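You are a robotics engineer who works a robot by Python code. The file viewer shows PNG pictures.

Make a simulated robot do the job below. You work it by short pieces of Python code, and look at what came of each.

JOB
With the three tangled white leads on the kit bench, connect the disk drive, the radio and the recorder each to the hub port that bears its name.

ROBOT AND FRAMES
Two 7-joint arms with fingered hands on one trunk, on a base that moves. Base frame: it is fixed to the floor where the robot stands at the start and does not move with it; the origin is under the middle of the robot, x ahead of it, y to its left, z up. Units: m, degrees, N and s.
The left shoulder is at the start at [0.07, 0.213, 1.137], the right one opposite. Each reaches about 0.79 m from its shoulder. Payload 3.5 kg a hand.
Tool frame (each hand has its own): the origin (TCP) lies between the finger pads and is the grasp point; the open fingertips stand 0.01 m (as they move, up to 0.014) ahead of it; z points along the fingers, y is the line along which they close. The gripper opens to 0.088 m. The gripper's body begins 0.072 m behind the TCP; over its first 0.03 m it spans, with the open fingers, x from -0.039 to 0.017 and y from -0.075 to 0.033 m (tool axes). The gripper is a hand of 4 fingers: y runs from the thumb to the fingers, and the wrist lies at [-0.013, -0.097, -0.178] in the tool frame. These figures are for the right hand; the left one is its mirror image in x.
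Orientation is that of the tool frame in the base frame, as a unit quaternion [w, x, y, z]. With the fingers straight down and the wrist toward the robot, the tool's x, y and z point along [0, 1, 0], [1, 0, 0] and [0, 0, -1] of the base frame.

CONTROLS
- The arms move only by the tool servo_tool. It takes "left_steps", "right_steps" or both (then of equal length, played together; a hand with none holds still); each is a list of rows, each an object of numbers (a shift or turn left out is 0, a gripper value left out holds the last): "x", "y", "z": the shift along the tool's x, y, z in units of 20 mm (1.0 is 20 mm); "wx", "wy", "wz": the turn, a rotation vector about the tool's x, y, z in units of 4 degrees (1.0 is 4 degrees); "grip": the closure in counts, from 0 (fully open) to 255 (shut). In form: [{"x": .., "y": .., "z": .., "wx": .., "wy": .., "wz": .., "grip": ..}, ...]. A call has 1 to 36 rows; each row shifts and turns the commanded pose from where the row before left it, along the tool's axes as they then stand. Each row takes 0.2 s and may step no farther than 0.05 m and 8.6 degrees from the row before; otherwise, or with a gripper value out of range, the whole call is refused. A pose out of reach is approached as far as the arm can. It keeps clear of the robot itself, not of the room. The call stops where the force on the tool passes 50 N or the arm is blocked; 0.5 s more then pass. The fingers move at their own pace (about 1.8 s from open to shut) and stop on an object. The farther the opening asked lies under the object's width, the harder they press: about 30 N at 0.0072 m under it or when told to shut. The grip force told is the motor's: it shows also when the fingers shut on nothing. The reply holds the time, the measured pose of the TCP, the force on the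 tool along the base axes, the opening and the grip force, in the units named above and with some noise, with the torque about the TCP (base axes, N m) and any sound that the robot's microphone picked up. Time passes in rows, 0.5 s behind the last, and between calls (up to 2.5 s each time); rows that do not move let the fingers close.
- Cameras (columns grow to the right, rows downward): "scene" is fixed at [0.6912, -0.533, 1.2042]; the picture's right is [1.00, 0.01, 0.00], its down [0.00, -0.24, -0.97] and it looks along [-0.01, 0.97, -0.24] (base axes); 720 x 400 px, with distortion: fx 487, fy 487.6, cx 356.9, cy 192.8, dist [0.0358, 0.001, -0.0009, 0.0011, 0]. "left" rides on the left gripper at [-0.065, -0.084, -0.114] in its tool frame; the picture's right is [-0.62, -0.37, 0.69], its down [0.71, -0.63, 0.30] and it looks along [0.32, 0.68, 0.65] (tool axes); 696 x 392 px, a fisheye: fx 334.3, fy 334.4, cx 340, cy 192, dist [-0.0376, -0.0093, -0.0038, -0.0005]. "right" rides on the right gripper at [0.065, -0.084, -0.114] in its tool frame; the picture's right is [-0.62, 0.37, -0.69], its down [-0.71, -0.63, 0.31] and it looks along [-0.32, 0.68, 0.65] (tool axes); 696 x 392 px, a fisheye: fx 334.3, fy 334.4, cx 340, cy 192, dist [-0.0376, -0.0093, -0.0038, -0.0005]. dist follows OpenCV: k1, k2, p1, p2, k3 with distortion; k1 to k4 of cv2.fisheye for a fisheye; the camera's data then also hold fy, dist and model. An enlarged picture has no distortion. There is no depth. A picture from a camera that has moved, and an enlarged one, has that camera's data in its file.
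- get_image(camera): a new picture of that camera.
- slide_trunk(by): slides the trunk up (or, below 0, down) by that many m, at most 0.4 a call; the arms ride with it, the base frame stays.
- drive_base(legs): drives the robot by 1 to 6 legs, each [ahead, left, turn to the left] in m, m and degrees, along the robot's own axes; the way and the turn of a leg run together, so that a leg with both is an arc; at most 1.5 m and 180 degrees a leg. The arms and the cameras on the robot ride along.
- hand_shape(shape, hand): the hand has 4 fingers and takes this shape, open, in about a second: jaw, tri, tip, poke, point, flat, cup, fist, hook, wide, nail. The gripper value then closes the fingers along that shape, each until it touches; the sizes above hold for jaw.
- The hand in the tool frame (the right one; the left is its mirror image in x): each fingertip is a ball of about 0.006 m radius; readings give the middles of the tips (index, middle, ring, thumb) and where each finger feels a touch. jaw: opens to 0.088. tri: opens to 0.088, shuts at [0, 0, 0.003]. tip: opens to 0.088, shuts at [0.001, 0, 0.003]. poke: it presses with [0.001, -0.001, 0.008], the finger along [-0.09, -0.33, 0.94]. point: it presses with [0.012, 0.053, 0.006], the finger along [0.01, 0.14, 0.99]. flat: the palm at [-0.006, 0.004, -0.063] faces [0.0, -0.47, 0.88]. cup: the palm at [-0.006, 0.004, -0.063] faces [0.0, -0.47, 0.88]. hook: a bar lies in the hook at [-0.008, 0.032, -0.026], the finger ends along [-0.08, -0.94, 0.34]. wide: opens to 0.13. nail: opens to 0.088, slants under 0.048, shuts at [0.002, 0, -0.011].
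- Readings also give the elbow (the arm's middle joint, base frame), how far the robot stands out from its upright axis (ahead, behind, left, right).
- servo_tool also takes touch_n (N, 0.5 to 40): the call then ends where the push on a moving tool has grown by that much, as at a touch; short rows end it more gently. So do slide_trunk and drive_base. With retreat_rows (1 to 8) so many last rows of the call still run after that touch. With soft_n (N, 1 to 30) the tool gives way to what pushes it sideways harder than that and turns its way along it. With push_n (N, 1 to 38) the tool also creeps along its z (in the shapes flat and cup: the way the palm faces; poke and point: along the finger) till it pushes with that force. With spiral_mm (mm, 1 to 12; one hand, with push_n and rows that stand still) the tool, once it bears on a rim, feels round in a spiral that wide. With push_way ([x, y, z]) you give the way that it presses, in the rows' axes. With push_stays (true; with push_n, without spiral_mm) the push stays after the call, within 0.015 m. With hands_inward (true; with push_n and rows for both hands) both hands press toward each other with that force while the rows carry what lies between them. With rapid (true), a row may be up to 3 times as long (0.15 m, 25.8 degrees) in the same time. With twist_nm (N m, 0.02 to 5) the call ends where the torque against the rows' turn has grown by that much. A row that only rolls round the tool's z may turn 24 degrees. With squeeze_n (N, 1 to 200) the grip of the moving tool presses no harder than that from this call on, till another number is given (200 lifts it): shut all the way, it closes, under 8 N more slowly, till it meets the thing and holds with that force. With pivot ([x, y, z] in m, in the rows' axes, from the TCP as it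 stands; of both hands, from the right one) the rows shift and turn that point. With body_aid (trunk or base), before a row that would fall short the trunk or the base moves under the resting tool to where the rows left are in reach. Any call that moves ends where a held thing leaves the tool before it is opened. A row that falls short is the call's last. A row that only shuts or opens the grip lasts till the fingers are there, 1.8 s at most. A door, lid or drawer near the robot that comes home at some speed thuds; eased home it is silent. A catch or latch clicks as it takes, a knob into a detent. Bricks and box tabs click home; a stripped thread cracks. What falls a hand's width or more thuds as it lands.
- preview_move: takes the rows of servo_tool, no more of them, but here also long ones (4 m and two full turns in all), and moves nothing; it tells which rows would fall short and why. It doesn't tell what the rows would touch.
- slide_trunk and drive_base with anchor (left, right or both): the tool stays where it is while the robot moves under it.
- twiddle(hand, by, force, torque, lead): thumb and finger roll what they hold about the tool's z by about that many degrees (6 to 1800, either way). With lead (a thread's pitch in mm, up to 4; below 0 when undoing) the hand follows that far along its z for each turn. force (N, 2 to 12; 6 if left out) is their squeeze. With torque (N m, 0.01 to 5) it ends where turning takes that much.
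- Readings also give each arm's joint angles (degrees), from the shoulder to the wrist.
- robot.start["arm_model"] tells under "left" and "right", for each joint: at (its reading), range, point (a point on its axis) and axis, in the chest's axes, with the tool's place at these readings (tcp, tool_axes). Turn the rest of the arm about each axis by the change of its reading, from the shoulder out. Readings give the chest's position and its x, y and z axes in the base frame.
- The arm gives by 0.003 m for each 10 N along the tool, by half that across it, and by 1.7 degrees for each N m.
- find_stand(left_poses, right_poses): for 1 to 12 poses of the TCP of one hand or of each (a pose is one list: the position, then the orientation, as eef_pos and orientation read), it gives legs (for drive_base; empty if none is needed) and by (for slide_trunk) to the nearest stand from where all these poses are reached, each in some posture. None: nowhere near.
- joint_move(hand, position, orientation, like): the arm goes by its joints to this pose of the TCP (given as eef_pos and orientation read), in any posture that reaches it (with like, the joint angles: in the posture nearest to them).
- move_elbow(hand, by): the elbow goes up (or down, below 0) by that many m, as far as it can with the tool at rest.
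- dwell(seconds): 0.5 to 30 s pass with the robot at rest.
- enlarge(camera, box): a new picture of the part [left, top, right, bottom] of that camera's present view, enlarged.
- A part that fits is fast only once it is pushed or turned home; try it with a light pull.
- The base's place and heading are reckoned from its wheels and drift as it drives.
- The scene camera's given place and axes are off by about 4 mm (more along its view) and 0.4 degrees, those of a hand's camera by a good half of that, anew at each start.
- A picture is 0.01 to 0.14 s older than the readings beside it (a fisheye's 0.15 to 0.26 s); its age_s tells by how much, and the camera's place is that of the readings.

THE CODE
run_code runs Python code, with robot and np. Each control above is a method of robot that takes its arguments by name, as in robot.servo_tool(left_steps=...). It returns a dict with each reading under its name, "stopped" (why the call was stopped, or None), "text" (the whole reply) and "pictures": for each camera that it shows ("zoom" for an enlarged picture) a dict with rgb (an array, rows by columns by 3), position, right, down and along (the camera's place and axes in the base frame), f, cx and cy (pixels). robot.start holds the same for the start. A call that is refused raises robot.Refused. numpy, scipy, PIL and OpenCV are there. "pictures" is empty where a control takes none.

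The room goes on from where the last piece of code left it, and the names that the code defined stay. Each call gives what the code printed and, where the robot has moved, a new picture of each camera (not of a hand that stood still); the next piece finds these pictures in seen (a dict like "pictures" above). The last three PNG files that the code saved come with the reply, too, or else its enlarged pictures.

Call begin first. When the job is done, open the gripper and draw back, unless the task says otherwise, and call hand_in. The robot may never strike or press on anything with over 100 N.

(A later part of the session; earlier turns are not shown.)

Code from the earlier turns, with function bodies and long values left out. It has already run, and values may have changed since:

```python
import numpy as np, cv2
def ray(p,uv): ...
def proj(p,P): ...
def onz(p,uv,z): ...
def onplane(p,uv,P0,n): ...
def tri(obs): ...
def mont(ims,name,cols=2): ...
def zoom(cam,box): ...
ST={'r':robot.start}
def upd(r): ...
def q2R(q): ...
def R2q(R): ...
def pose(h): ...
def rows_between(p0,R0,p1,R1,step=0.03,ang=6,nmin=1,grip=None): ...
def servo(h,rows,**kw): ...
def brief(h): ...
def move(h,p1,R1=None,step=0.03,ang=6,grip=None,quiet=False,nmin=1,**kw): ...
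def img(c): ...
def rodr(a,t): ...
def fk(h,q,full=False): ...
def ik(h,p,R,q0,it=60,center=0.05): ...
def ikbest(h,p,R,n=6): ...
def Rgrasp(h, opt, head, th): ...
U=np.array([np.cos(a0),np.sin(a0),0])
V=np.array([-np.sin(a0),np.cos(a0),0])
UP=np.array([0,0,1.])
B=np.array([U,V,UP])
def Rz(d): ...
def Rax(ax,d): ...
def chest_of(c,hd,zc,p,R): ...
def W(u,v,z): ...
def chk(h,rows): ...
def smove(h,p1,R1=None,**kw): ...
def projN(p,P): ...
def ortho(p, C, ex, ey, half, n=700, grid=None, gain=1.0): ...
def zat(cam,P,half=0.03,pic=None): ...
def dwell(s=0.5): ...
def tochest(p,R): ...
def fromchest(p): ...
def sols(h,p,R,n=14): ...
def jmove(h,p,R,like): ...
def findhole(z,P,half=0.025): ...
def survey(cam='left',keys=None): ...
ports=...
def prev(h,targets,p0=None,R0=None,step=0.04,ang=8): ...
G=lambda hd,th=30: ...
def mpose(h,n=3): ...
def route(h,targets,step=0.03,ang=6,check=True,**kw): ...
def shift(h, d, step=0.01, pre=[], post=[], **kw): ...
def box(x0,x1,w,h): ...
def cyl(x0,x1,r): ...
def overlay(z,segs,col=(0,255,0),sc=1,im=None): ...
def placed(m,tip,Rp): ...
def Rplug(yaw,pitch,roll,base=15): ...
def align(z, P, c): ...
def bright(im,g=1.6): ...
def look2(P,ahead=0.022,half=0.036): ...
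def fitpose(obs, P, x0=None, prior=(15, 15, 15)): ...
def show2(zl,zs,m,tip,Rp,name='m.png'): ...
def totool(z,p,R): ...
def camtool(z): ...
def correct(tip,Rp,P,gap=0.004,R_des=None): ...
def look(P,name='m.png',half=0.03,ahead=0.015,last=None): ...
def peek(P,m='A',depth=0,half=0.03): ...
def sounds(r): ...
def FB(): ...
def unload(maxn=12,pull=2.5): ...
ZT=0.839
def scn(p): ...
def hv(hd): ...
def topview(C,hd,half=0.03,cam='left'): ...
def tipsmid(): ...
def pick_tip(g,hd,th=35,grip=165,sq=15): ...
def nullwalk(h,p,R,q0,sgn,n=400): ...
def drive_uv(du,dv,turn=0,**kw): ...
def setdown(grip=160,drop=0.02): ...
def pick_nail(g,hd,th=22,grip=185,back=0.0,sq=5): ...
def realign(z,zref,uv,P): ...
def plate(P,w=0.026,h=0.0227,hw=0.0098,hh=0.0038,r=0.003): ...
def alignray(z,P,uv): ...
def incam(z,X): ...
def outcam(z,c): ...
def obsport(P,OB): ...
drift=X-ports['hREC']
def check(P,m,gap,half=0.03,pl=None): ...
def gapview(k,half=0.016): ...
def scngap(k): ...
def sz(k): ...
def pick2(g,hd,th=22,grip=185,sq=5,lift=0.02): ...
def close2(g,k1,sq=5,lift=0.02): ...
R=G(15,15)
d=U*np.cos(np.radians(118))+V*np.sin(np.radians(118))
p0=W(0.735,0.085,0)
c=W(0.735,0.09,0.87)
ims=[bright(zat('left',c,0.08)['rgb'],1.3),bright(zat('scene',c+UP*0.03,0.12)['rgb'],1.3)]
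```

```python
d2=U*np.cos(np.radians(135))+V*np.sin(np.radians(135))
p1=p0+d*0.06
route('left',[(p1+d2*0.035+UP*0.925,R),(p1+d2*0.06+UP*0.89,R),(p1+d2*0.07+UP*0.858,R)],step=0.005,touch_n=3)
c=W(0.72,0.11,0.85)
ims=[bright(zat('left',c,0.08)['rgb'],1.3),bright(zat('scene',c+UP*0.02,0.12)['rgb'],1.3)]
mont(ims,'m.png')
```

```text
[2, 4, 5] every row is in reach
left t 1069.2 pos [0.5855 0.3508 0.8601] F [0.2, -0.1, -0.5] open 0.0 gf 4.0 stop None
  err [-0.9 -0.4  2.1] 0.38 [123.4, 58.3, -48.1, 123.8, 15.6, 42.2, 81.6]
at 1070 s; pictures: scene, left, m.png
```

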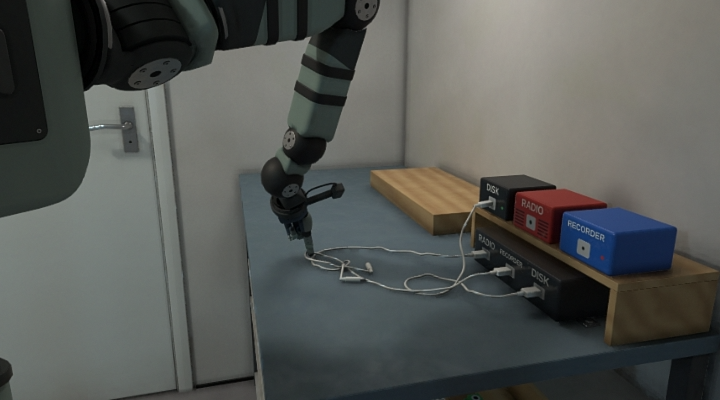

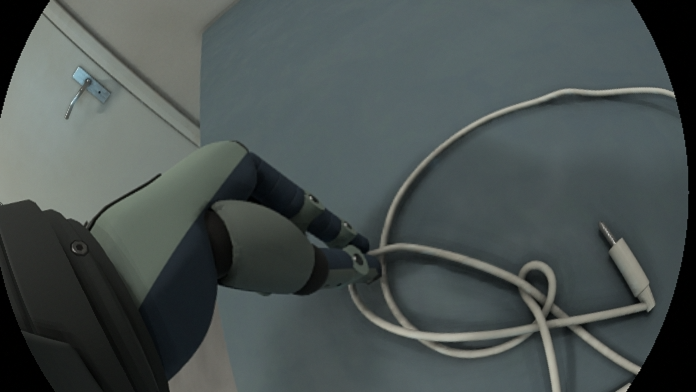

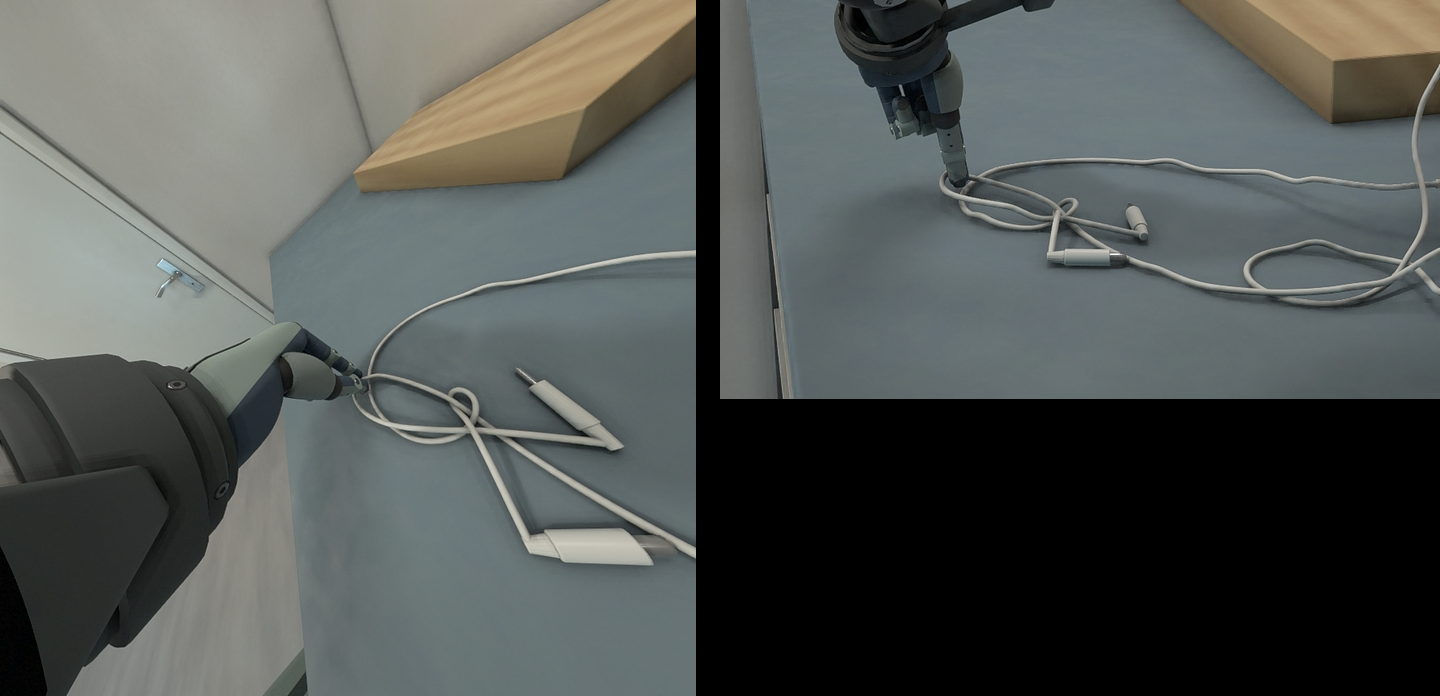

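```python
shift('left',[0,0,-0.004],step=0.002)
servo('left',[{'grip':200}]); shift('left',[0,0,0.06],step=0.008)
route('left',[(W(0.69,0.05,0.925),G(5,22))],step=0.015)
upd(robot.hand_shape(shape='nail',hand='left')); servo('left',[{'grip':150}]); dwell()
C=W(0.72,0.08,ZT+0.005)
t1=topview(C,0,0.065); zs=zat('scene',C,0.07)
mont([t1,bright(zs['rgb'],1.4)],'m.png')
```

```text
[4] every row is in reach
left t 1080.1 pos [0.6511 0.2258 0.9225] F [0.2, -1.0, 0.2] open 0.0194 gf 0.0 stop None
  err [-2.4 -1.1 -2.5] 0.32 [114.0, 26.0, -28.6, 143.7, 31.6, 46.9, 119.1]
at 1086 s; pictures: scene, left, m.png
```

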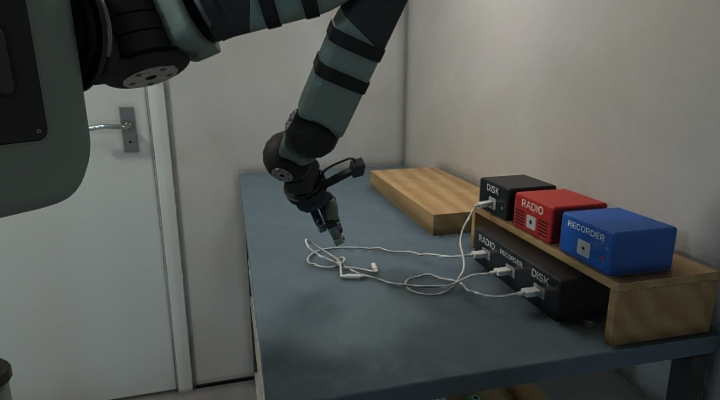

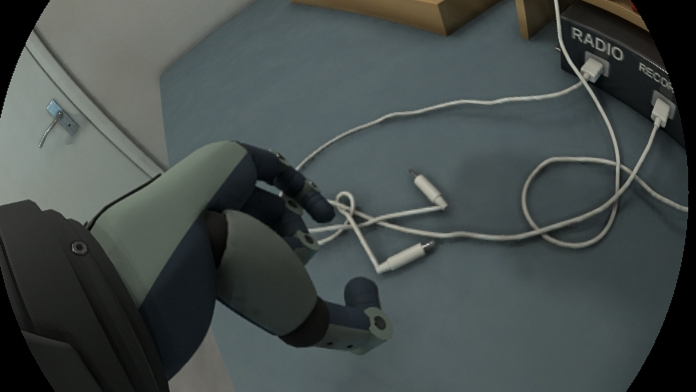

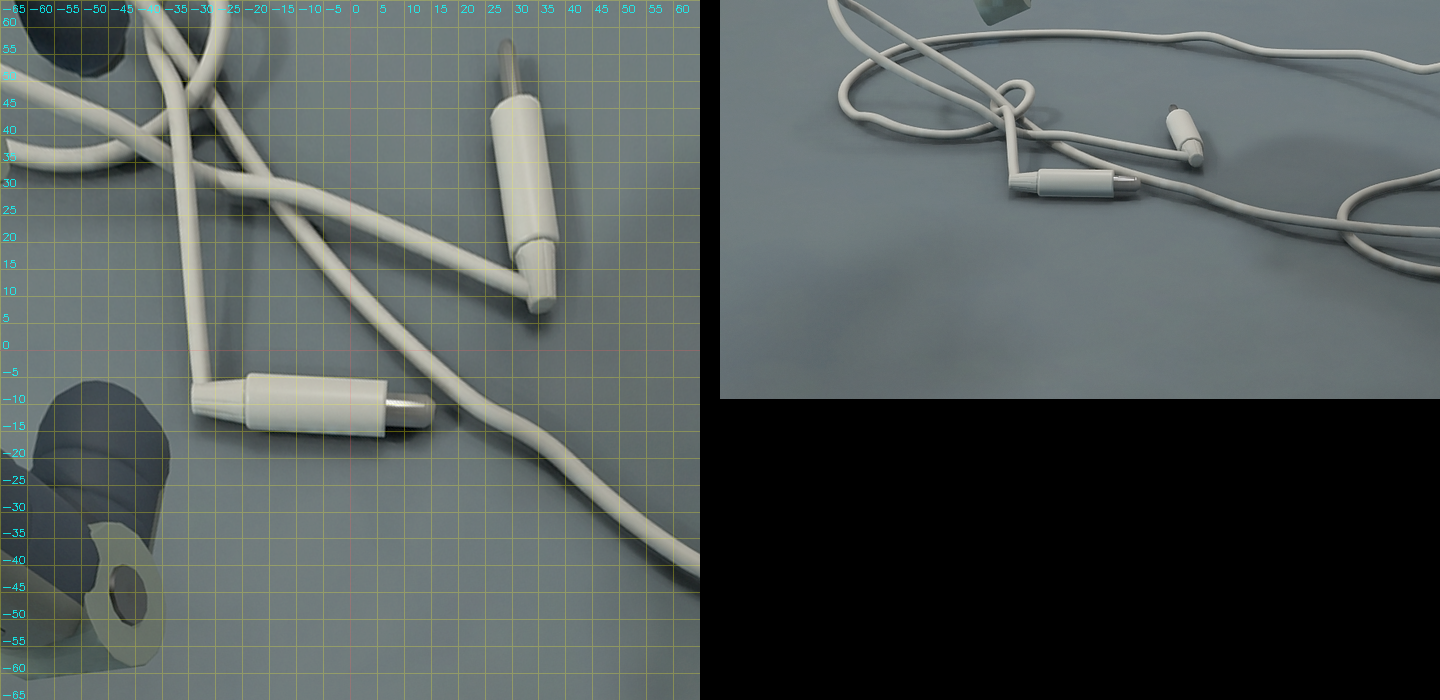

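```python
g=C+np.array([-0.0095,-0.0097,0])
k1=pick2(g,-3)
mont(k1,'m.png')
```

```text
[2] every row is in reach
left t 1090.4 pos [0.6663 0.2543 0.8915] F [-0.7, -0.4, 0.5] open 0.0371 gf 0.1 stop None
  err [1.  0.4 1.5] 0.36 [113.8, 38.0, -33.7, 135.2, 20.7, 54.7, 94.3]
[2] every row is in reach
left t 1094.3 pos [0.669  0.2509 0.852 ] F [-0.4, -0.5, -0.6] open 0.0252 gf 0.1 stop None
  err [ 0.8 -2.9  2.2] 0.21 [102.8, 40.6, -22.5, 128.5, 29.2, 55.1, 102.5]
left t 1098.3 pos [0.6659 0.257  0.8365] F [-0.1, 0.0, 2.2] open 0.025 gf 0.1 stop stopped in row 14 (left hand): the force on the tool changed by as much as was asked; the commanded pose now lies on the row's line, as far along as the tool got
at 1099 s; pictures: scene, left, m.png
```

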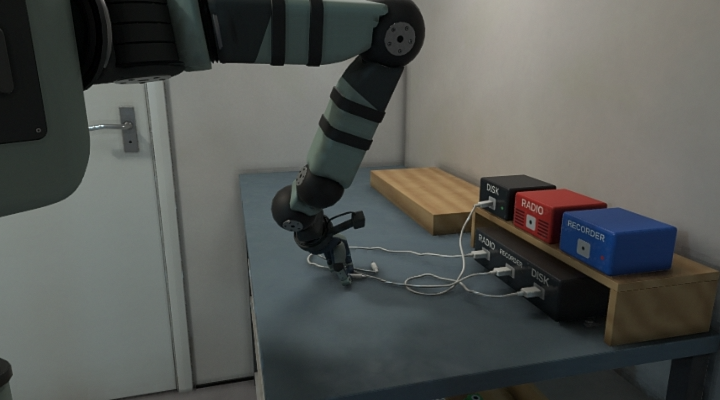

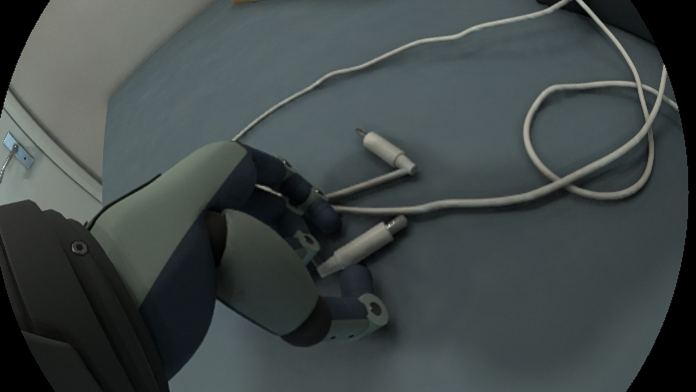

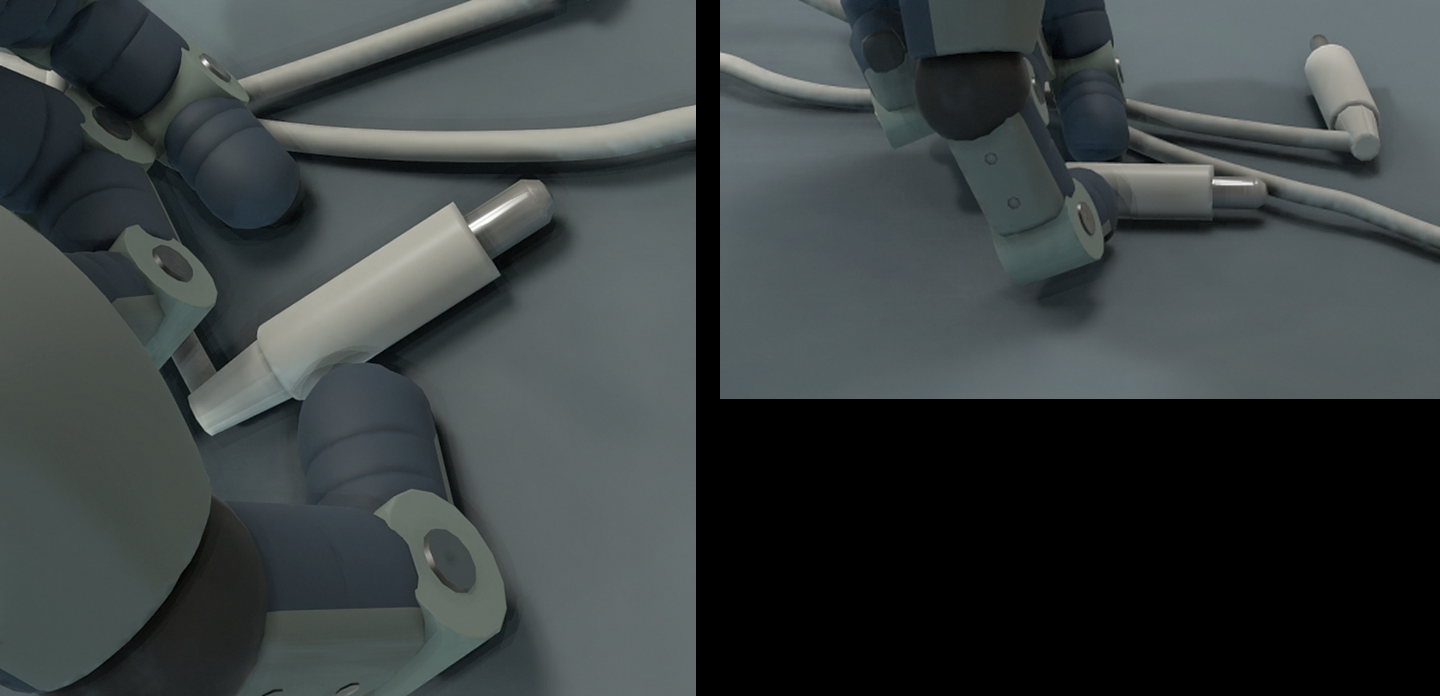

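```python
shift('left',[0,0,0.003]); 
shift('left',[0.003,-0.003,0],step=0.002); dwell(); brief('left')
r=shift('left',[0,0,-0.008],step=0.0007,touch_n=3); brief('left')
k1=[bright(zat('left',g,0.035)['rgb'],1.3),bright(zat('scene',g+UP*0.01,0.035)['rgb'],1.3)]
close2(g,k1,sq=5,lift=0.012)
```

```text
left t 1104.0 pos [0.6702 0.2547 0.8389] F [0.3, 0.2, -0.3] open 0.0253 gf 0.1 stop None
left t 1106.1 pos [0.6686 0.2535 0.8372] F [0.0, 0.6, 0.3] open 0.0244 gf 0.1 stop stopped in row 7 (left hand): the force on the tool changed by as much as was asked; the commanded pose now lies on the row's line, as far along as the tool got
left t 1109.6 pos [0.6688 0.2546 0.8359] F [0.0, 0.0, 1.5] open 0.0036 gf 4.4 stop None
left t 1111.4 pos [0.6688 0.2531 0.8464] F [-0.3, 1.2, -0.7] open 0.0024 gf 2.9 stop None
[[-0.0036, 0.0057, -0.0098], [0.0069, -0.0033, -0.0452], [0.0211, -0.0038, -0.0505], [-0.0024, -0.0121, -0.0112]] [[-0.0022, 0.0023, -0.0092], None, None, [-0.0014, -0.0066, -0.0111]]
at 1112 s; pictures: scene, left, m.png
```

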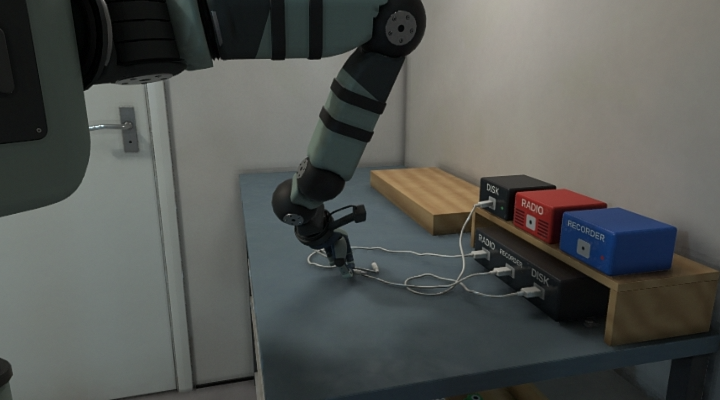

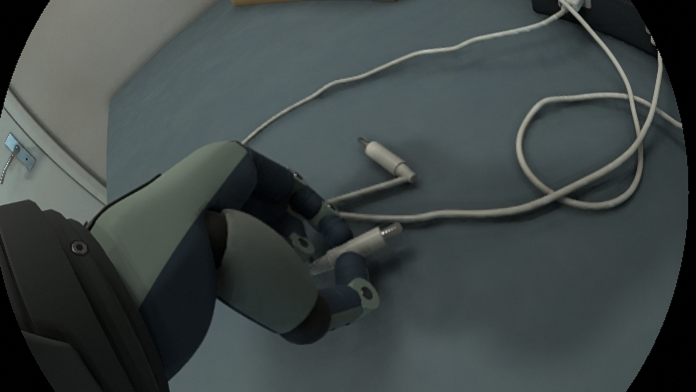

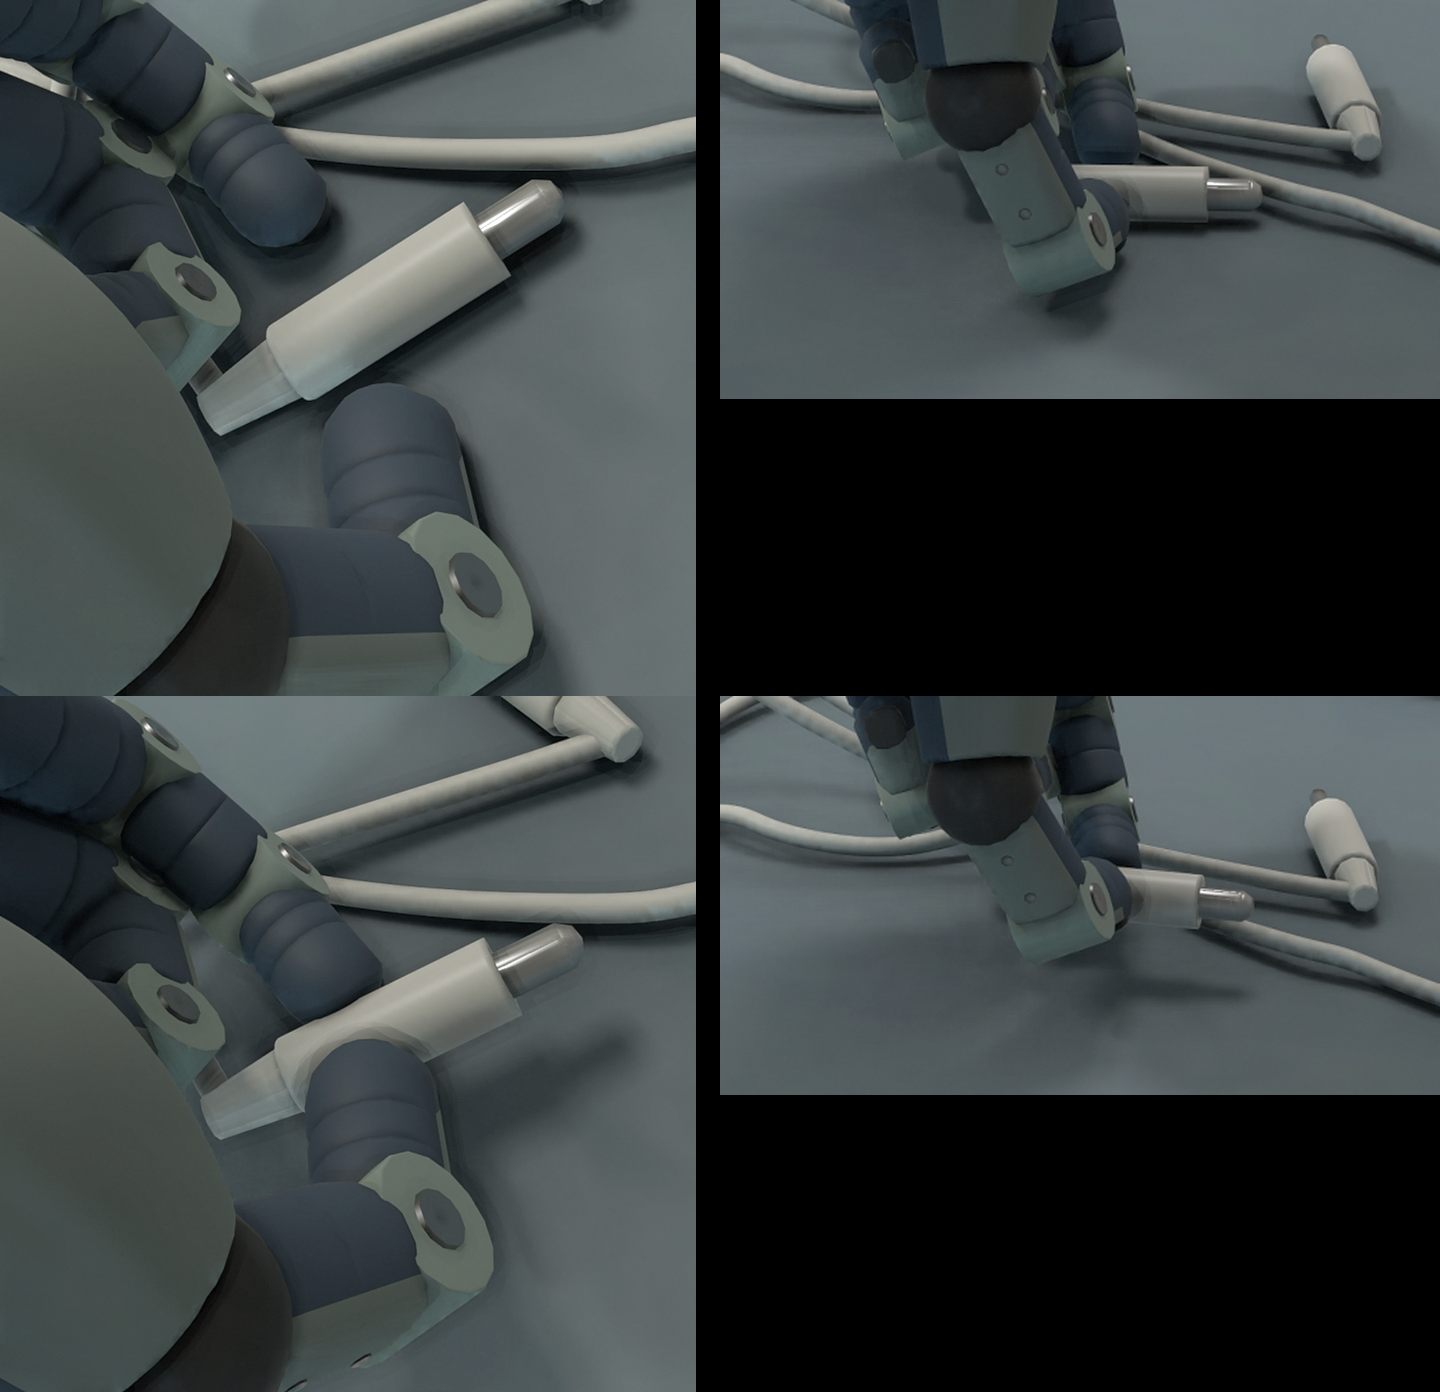

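```python
servo('left',[{'grip':255}]+[{}]*3,squeeze_n=14); brief('left'); print(ST['r']['left_fingertips'],ST['r'].get('left_touch'))
ims=[]
for dz in (0.05,0.05):
    shift('left',UP*dz+V*0.012+U*0.012,step=0.006,touch_n=3); dwell(1.0); brief('left')
    p,_=pose('left'); c=np.array([p[0],p[1],0.87])+V*0.03
    ims+=[bright(zat('left',c,0.08)['rgb'],1.3),bright(zat('scene',c+UP*0.03,0.11)['rgb'],1.3)]
mont(ims,'m.png'); print(ST['r']['left_joint angles'])
```

```text
left t 1115.2 pos [0.6688 0.2532 0.8464] F [0.1, 0.5, 0.4] open 0.0016 gf 6.4 stop None
[[-0.0034, 0.0045, -0.0097], [0.0074, -0.0029, -0.0477], [0.021, -0.0042, -0.0545], [-0.0022, -0.011, -0.0109]] [[-0.0017, 0.0018, -0.0093], None, None, [-0.0021, -0.0076, -0.0091]]
left t 1118.9 pos [0.6792 0.2697 0.8971] F [0.3, 0.3, -1.2] open 0.0019 gf 5.8 stop None
left t 1123.4 pos [0.6875 0.2846 0.9458] F [-0.2, 0.6, -0.6] open 0.0019 gf 6.1 stop None
[129.9, 33.9, -55.4, 135.8, -1.4, 45.6, 71.3]
at 1124 s; pictures: scene, left, m.png
```

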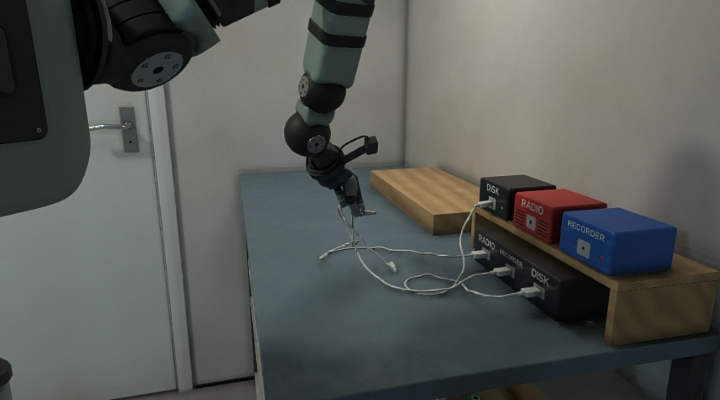

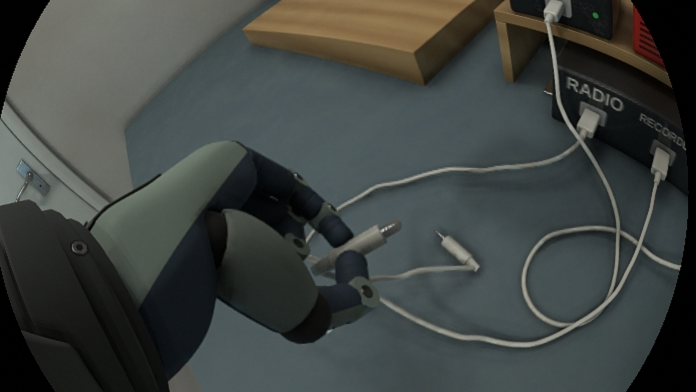

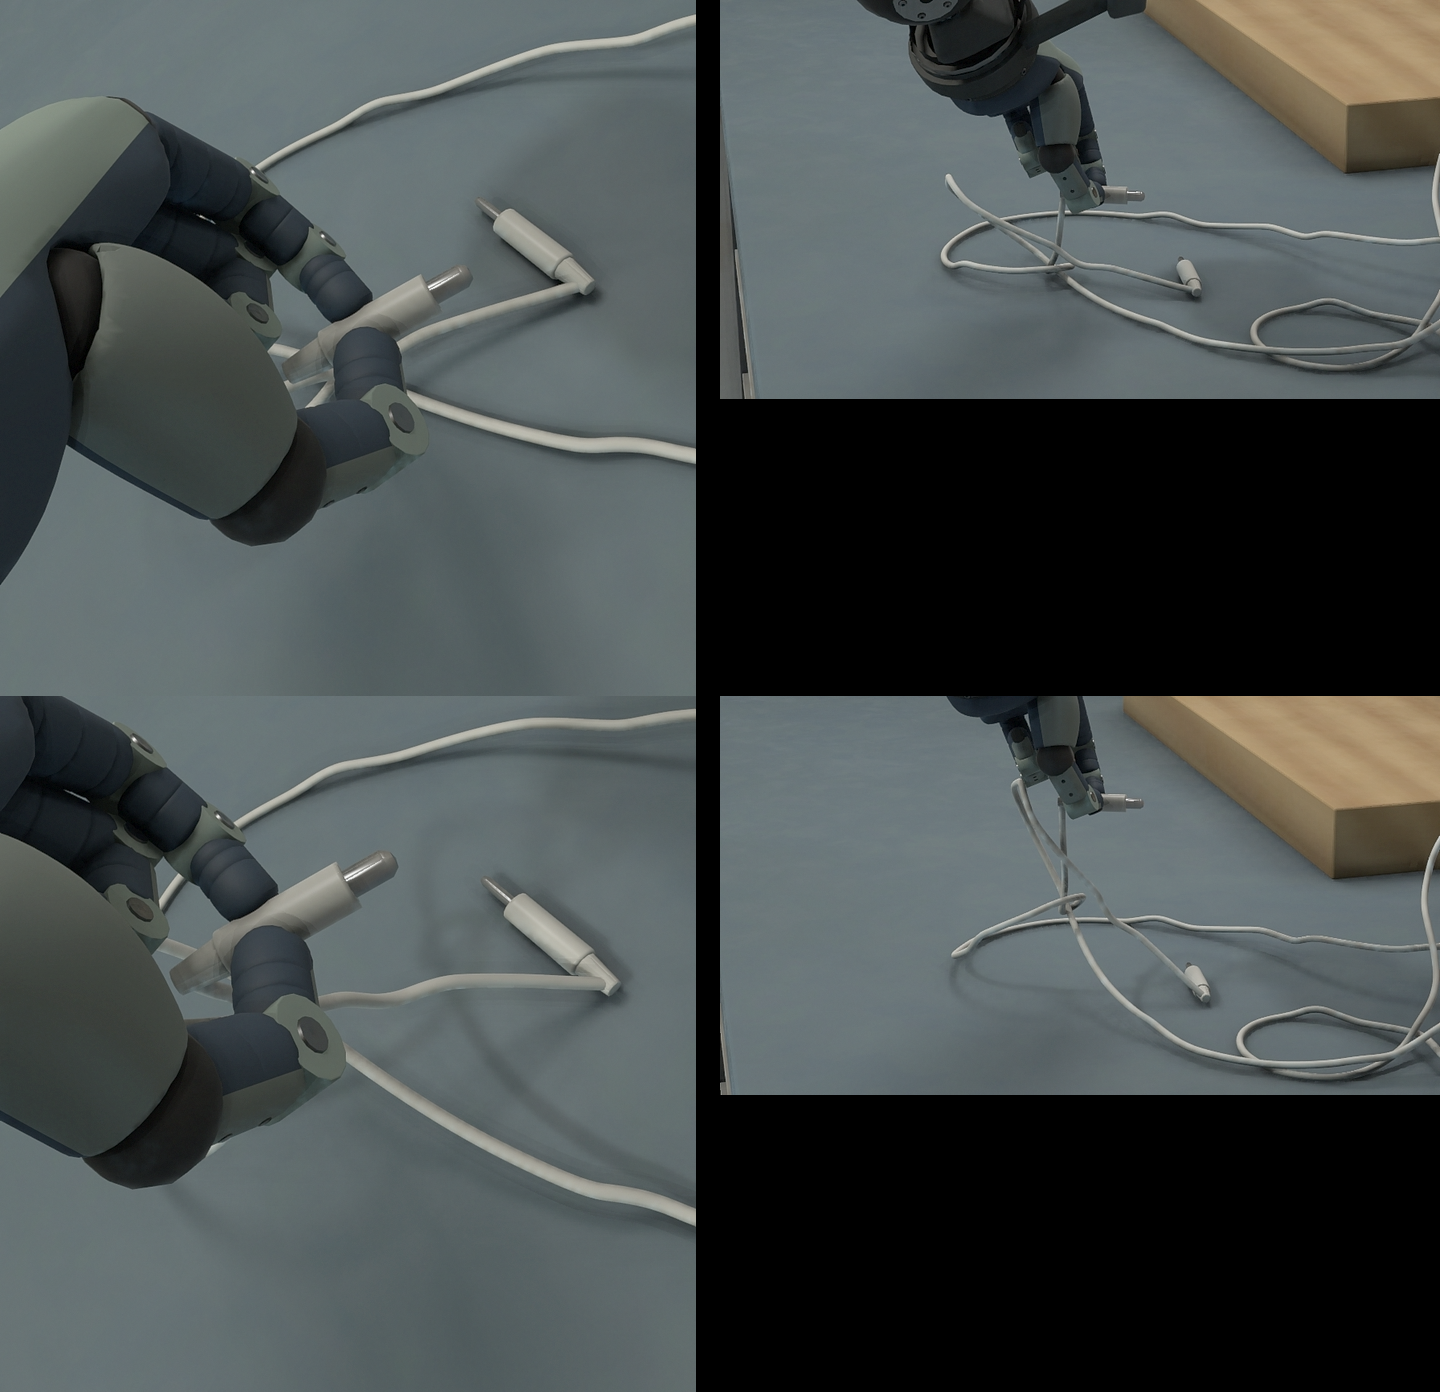

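```python
ims=[]
R=G(8,22)
for tgt in (W(0.76,0.185,0.95),W(0.84,0.17,0.955)):
    route('left',[(tgt,R)],step=0.008,touch_n=3); dwell(1.0)
    p,_=pose('left'); c=np.array([p[0],p[1],0.89])
    ims+=[bright(img('left')['rgb'],1.3),bright(zat('scene',c+UP*0.01,0.13)['rgb'],1.3)]
mont(ims,'m.png')
```

```text
[3] every row is in reach
left t 1131.9 pos [0.6862 0.3745 0.9491] F [-0.5, 0.1, 0.2] open 0.0019 gf 6.5 stop None
  err [-0.  -0.9 -0.9] 0.34 [131.4, 40.1, -64.7, 122.0, -4.1, 31.4, 74.2]
[3] every row is in reach
left t 1139.4 pos [0.7658 0.3826 0.957 ] F [0.2, -0.7, -0.2] open 0.0019 gf 6.5 stop None
  err [-1.6  1.   2. ] 0.17 [129.0, 37.5, -57.4, 108.8, 2.0, 17.0, 79.5]
at 1141 s; pictures: scene, left, m.png
```

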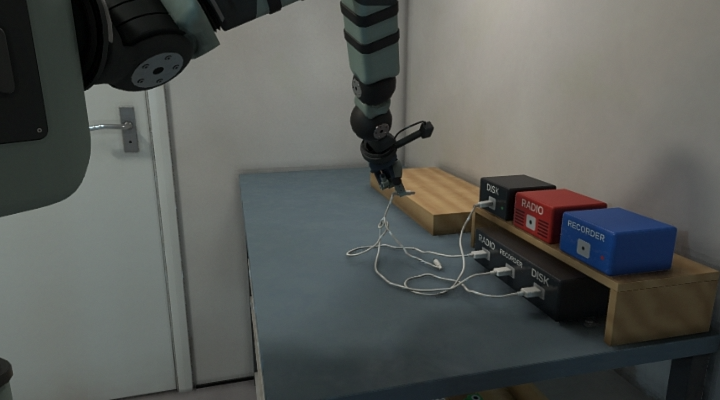

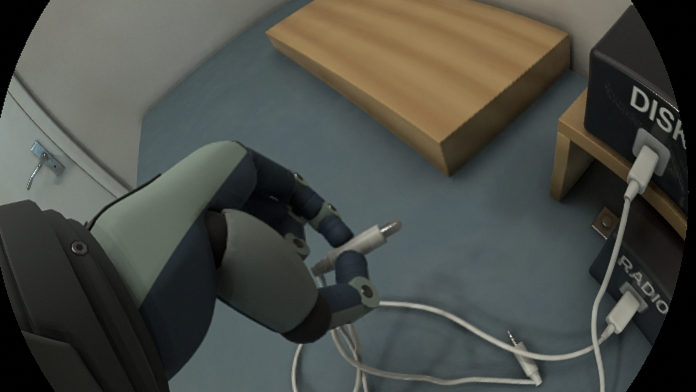

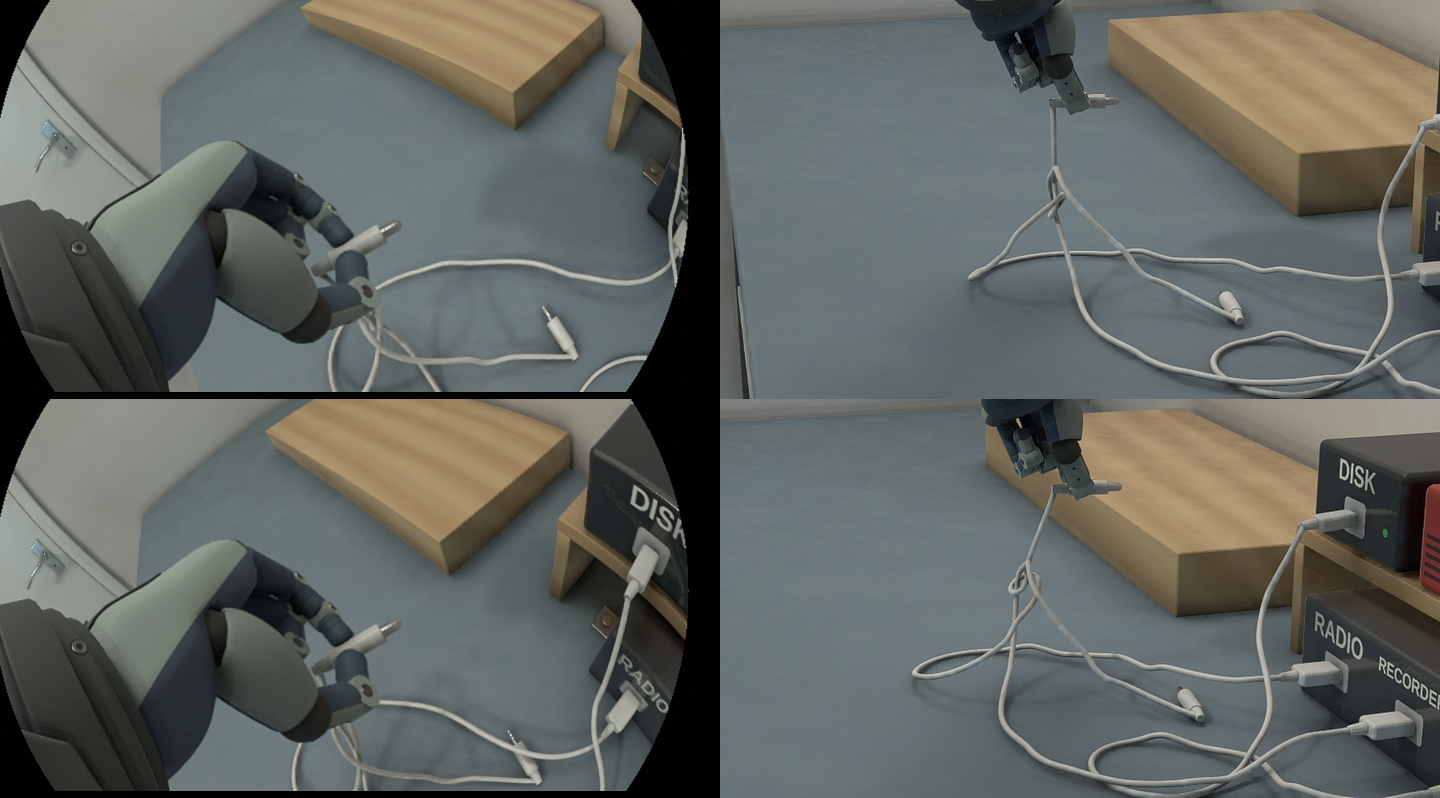

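```python
ims=[]
R=G(15,22)
for tgt in (W(0.70,0.12,0.955),W(0.72,0.0,0.955)):
    route('left',[(tgt,R)],step=0.008,touch_n=3); dwell(1.0)
    p,_=pose('left'); c=np.array([p[0],p[1],0.89])+U*0.05
    ims+=[bright(img('left')['rgb'],1.3),bright(zat('scene',c+UP*0.01,0.14)['rgb'],1.3)]
mont(ims,'m.png')
```

```text
[4] every row is in reach
left t 1150.9 pos [0.6455 0.2934 0.9555] F [-0.6, -0.1, -0.1] open 0.0019 gf 6.4 stop None
  err [ 0.4 -3.7  0.5] 0.26 [127.9, 30.1, -51.6, 139.3, 12.0, 37.1, 97.4]
[3] every row is in reach
left t 1159.8 pos [0.6981 0.1899 0.9519] F [0.1, 0.0, -0.7] open 0.0019 gf 5.6 stop None
  err [ 2.6  3.6 -3.1] 0.46 [122.5, 7.6, -29.0, 140.3, 22.8, 18.4, 125.7]
at 1162 s; pictures: scene, left, m.png
```

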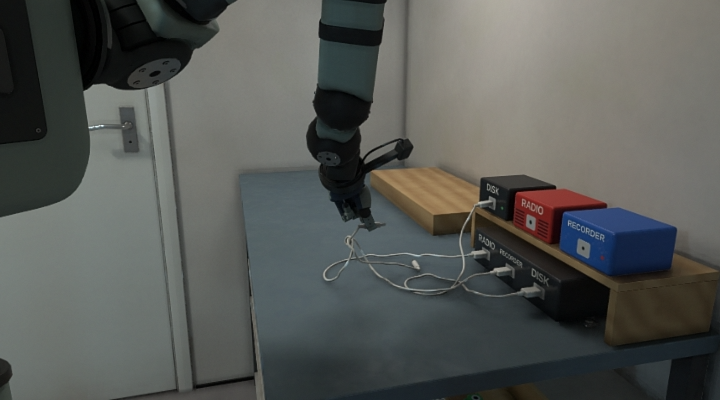

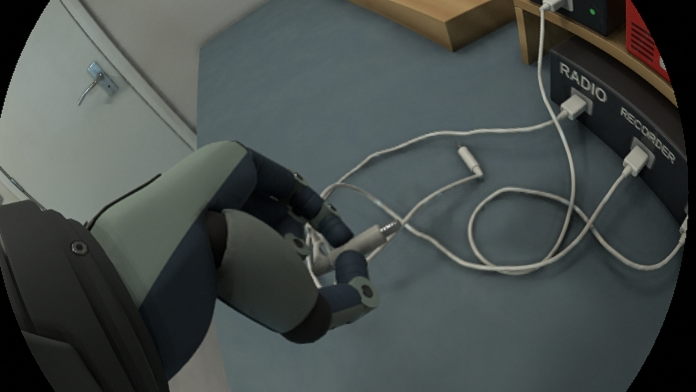

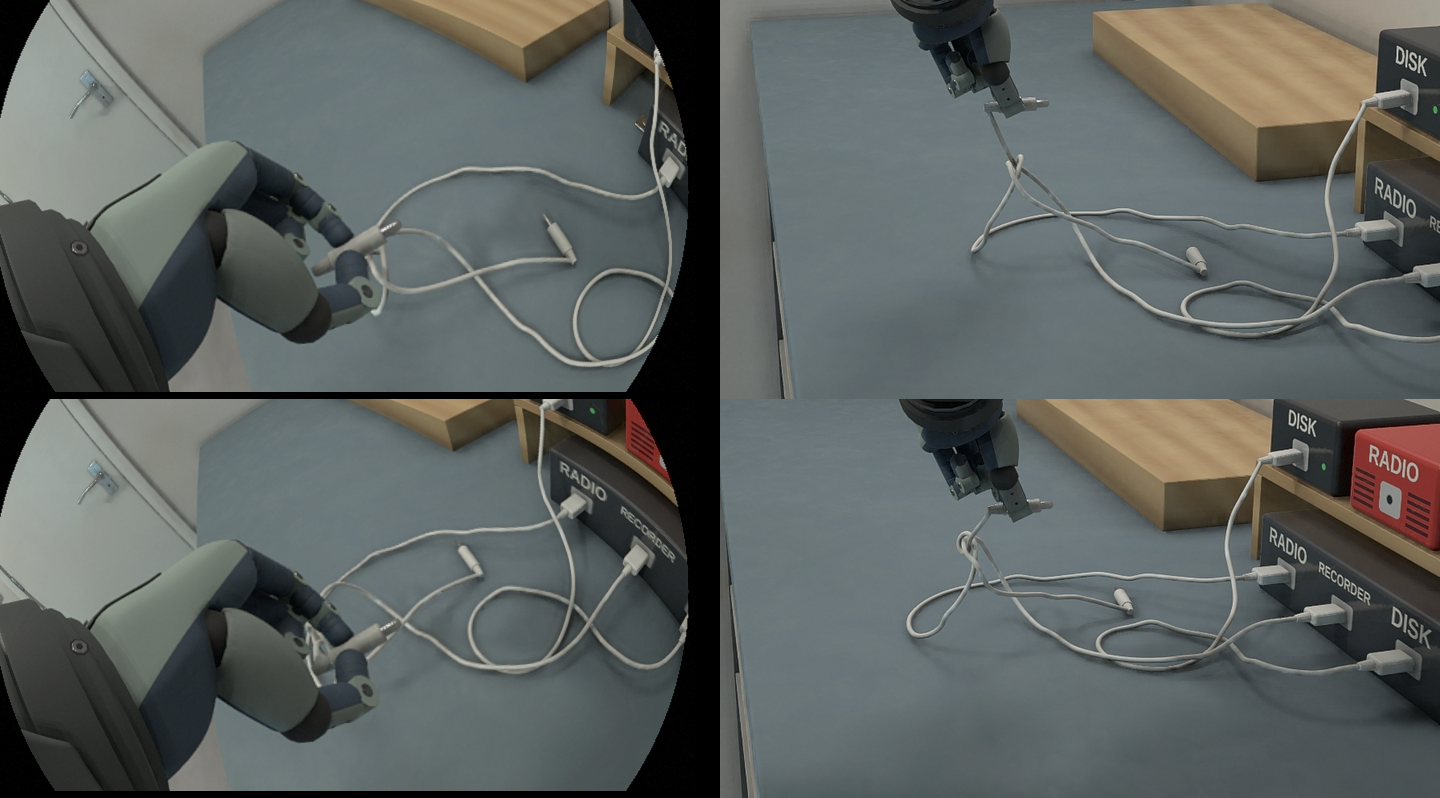

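```python
P=ports['dRADIO']+drift; print(B@P)
OB=[]; ims=[]
R=G(20,24)
for tgt in (W(0.80,-0.06,0.96),W(0.88,-0.07,0.955),W(0.915,-0.045,0.95)):
    route('left',[(tgt,R)],step=0.01,touch_n=3); dwell(0.5)
    try: obsport(P,OB)
    except Exception as e: print('ex',e)
    p,_=pose('left'); c=np.array([p[0],p[1],0.89])
    ims+=[bright(img('left')['rgb'],1.3),bright(zat('scene',c+UP*0.01,0.14)['rgb'],1.3)]
mont(ims,'m.png')
```

```text
[ 0.9902 -0.0274  0.9502]
[3] every row is in reach
left t 1169.4 pos [0.7878 0.1489 0.9605] F [0.2, 0.1, 0.4] open 0.0018 gf 6.1 stop None
  err [-0.5 -0.2  0.5] 0.46 [123.7, 2.4, -24.2, 122.7, 24.8, -5.1, 127.8]
seen [ 0.9881 -0.0281  0.9502]
[3] every row is in reach
left t 1176.1 pos [0.8669 0.1595 0.956 ] F [-0.3, 0.7, 0.2] open 0.0018 gf 6.5 stop None
  err [-1.2 -0.6  1. ] 0.39 [118.3, 6.7, -26.9, 103.3, 23.9, -15.6, 120.0]
seen [ 0.9909 -0.0273  0.9502]
[2] every row is in reach
left t 1182.1 pos [0.8962 0.1929 0.9481] F [0.5, 1.0, -0.2] open 0.0018 gf 6.5 stop None
  err [ 0.7 -0.5 -1.9] 0.2 [114.8, 12.3, -29.9, 93.9, 21.9, -17.5, 115.0]
seen [ 0.9891 -0.0286  0.9502]
at 1184 s; pictures: scene, left, m.png
```

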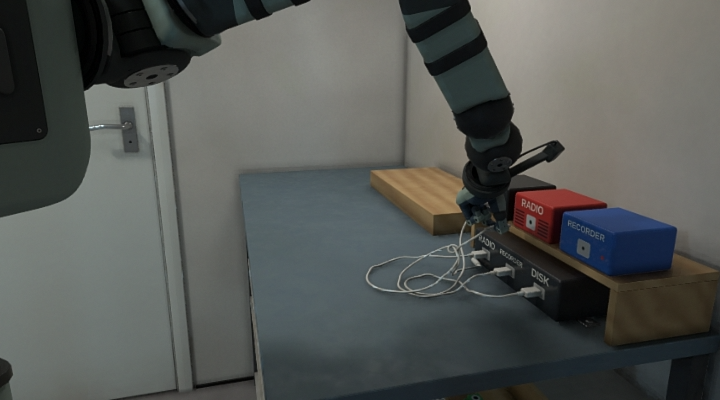

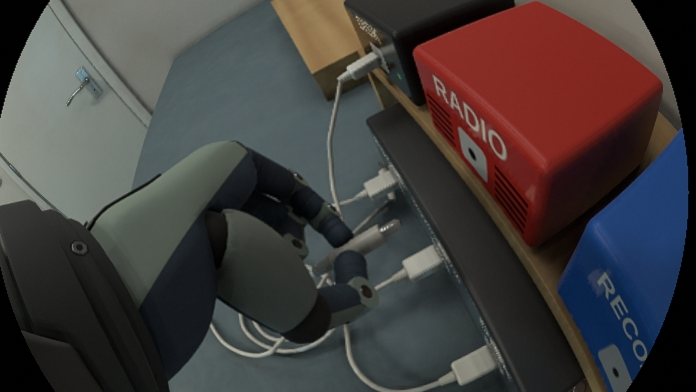

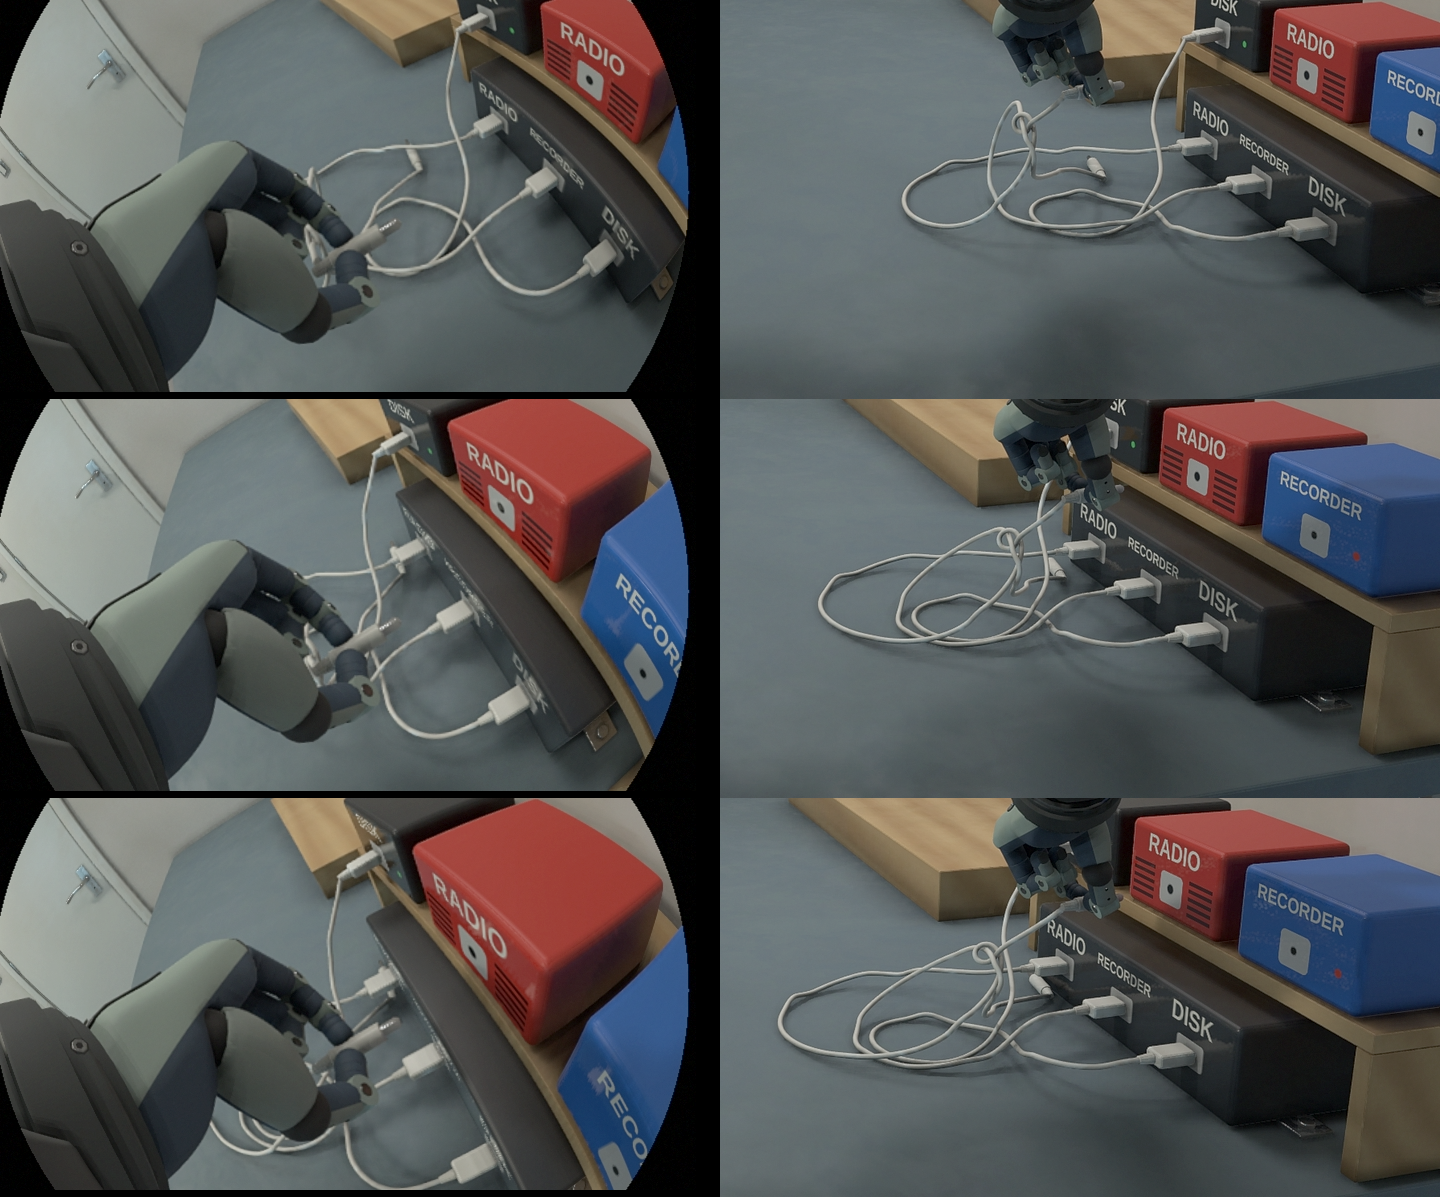

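```python
X,res=tri(OB); print(B@X,res)
ims=[]
for tgt in (W(0.86,-0.06,0.955),W(0.76,-0.02,0.955)):
    route('left',[(tgt,G(15,22))],step=0.01,touch_n=3); dwell(0.5)
p,_=pose('left'); c=np.array([p[0],p[1],0.89])+U*0.05
ims+=[bright(img('left')['rgb'],1.3),bright(zat('scene',c+UP*0.01,0.14)['rgb'],1.3)]
mont(ims,'m.png')
print(prev('left',[(W(0.76,0.03,1.05),G(15,22)),(W(0.75,0.05,1.12),G(15,22))]))
```

```text
[ 0.9904 -0.0269  0.9489] [0.5, 1.2, 0.8]
[2] every row is in reach
left t 1190.0 pos [0.846  0.1668 0.9569] F [0.0, 1.1, -0.3] open 0.0013 gf 6.3 stop None
  err [-0.2  2.2  1.9] 0.53 [121.2, 7.6, -28.0, 109.8, 22.2, -8.8, 115.6]
[3] every row is in reach
left t 1197.4 pos [0.7401 0.176  0.955 ] F [-0.2, -0.3, 0.2] open 0.0015 gf 6.5 stop None
  err [ 0.8 -1.4  0. ] 0.48 [123.8, 5.3, -27.8, 132.8, 22.6, 8.7, 123.5]
[3, 5] every row is in reach
True
at 1199 s; pictures: scene, left, m.png
```

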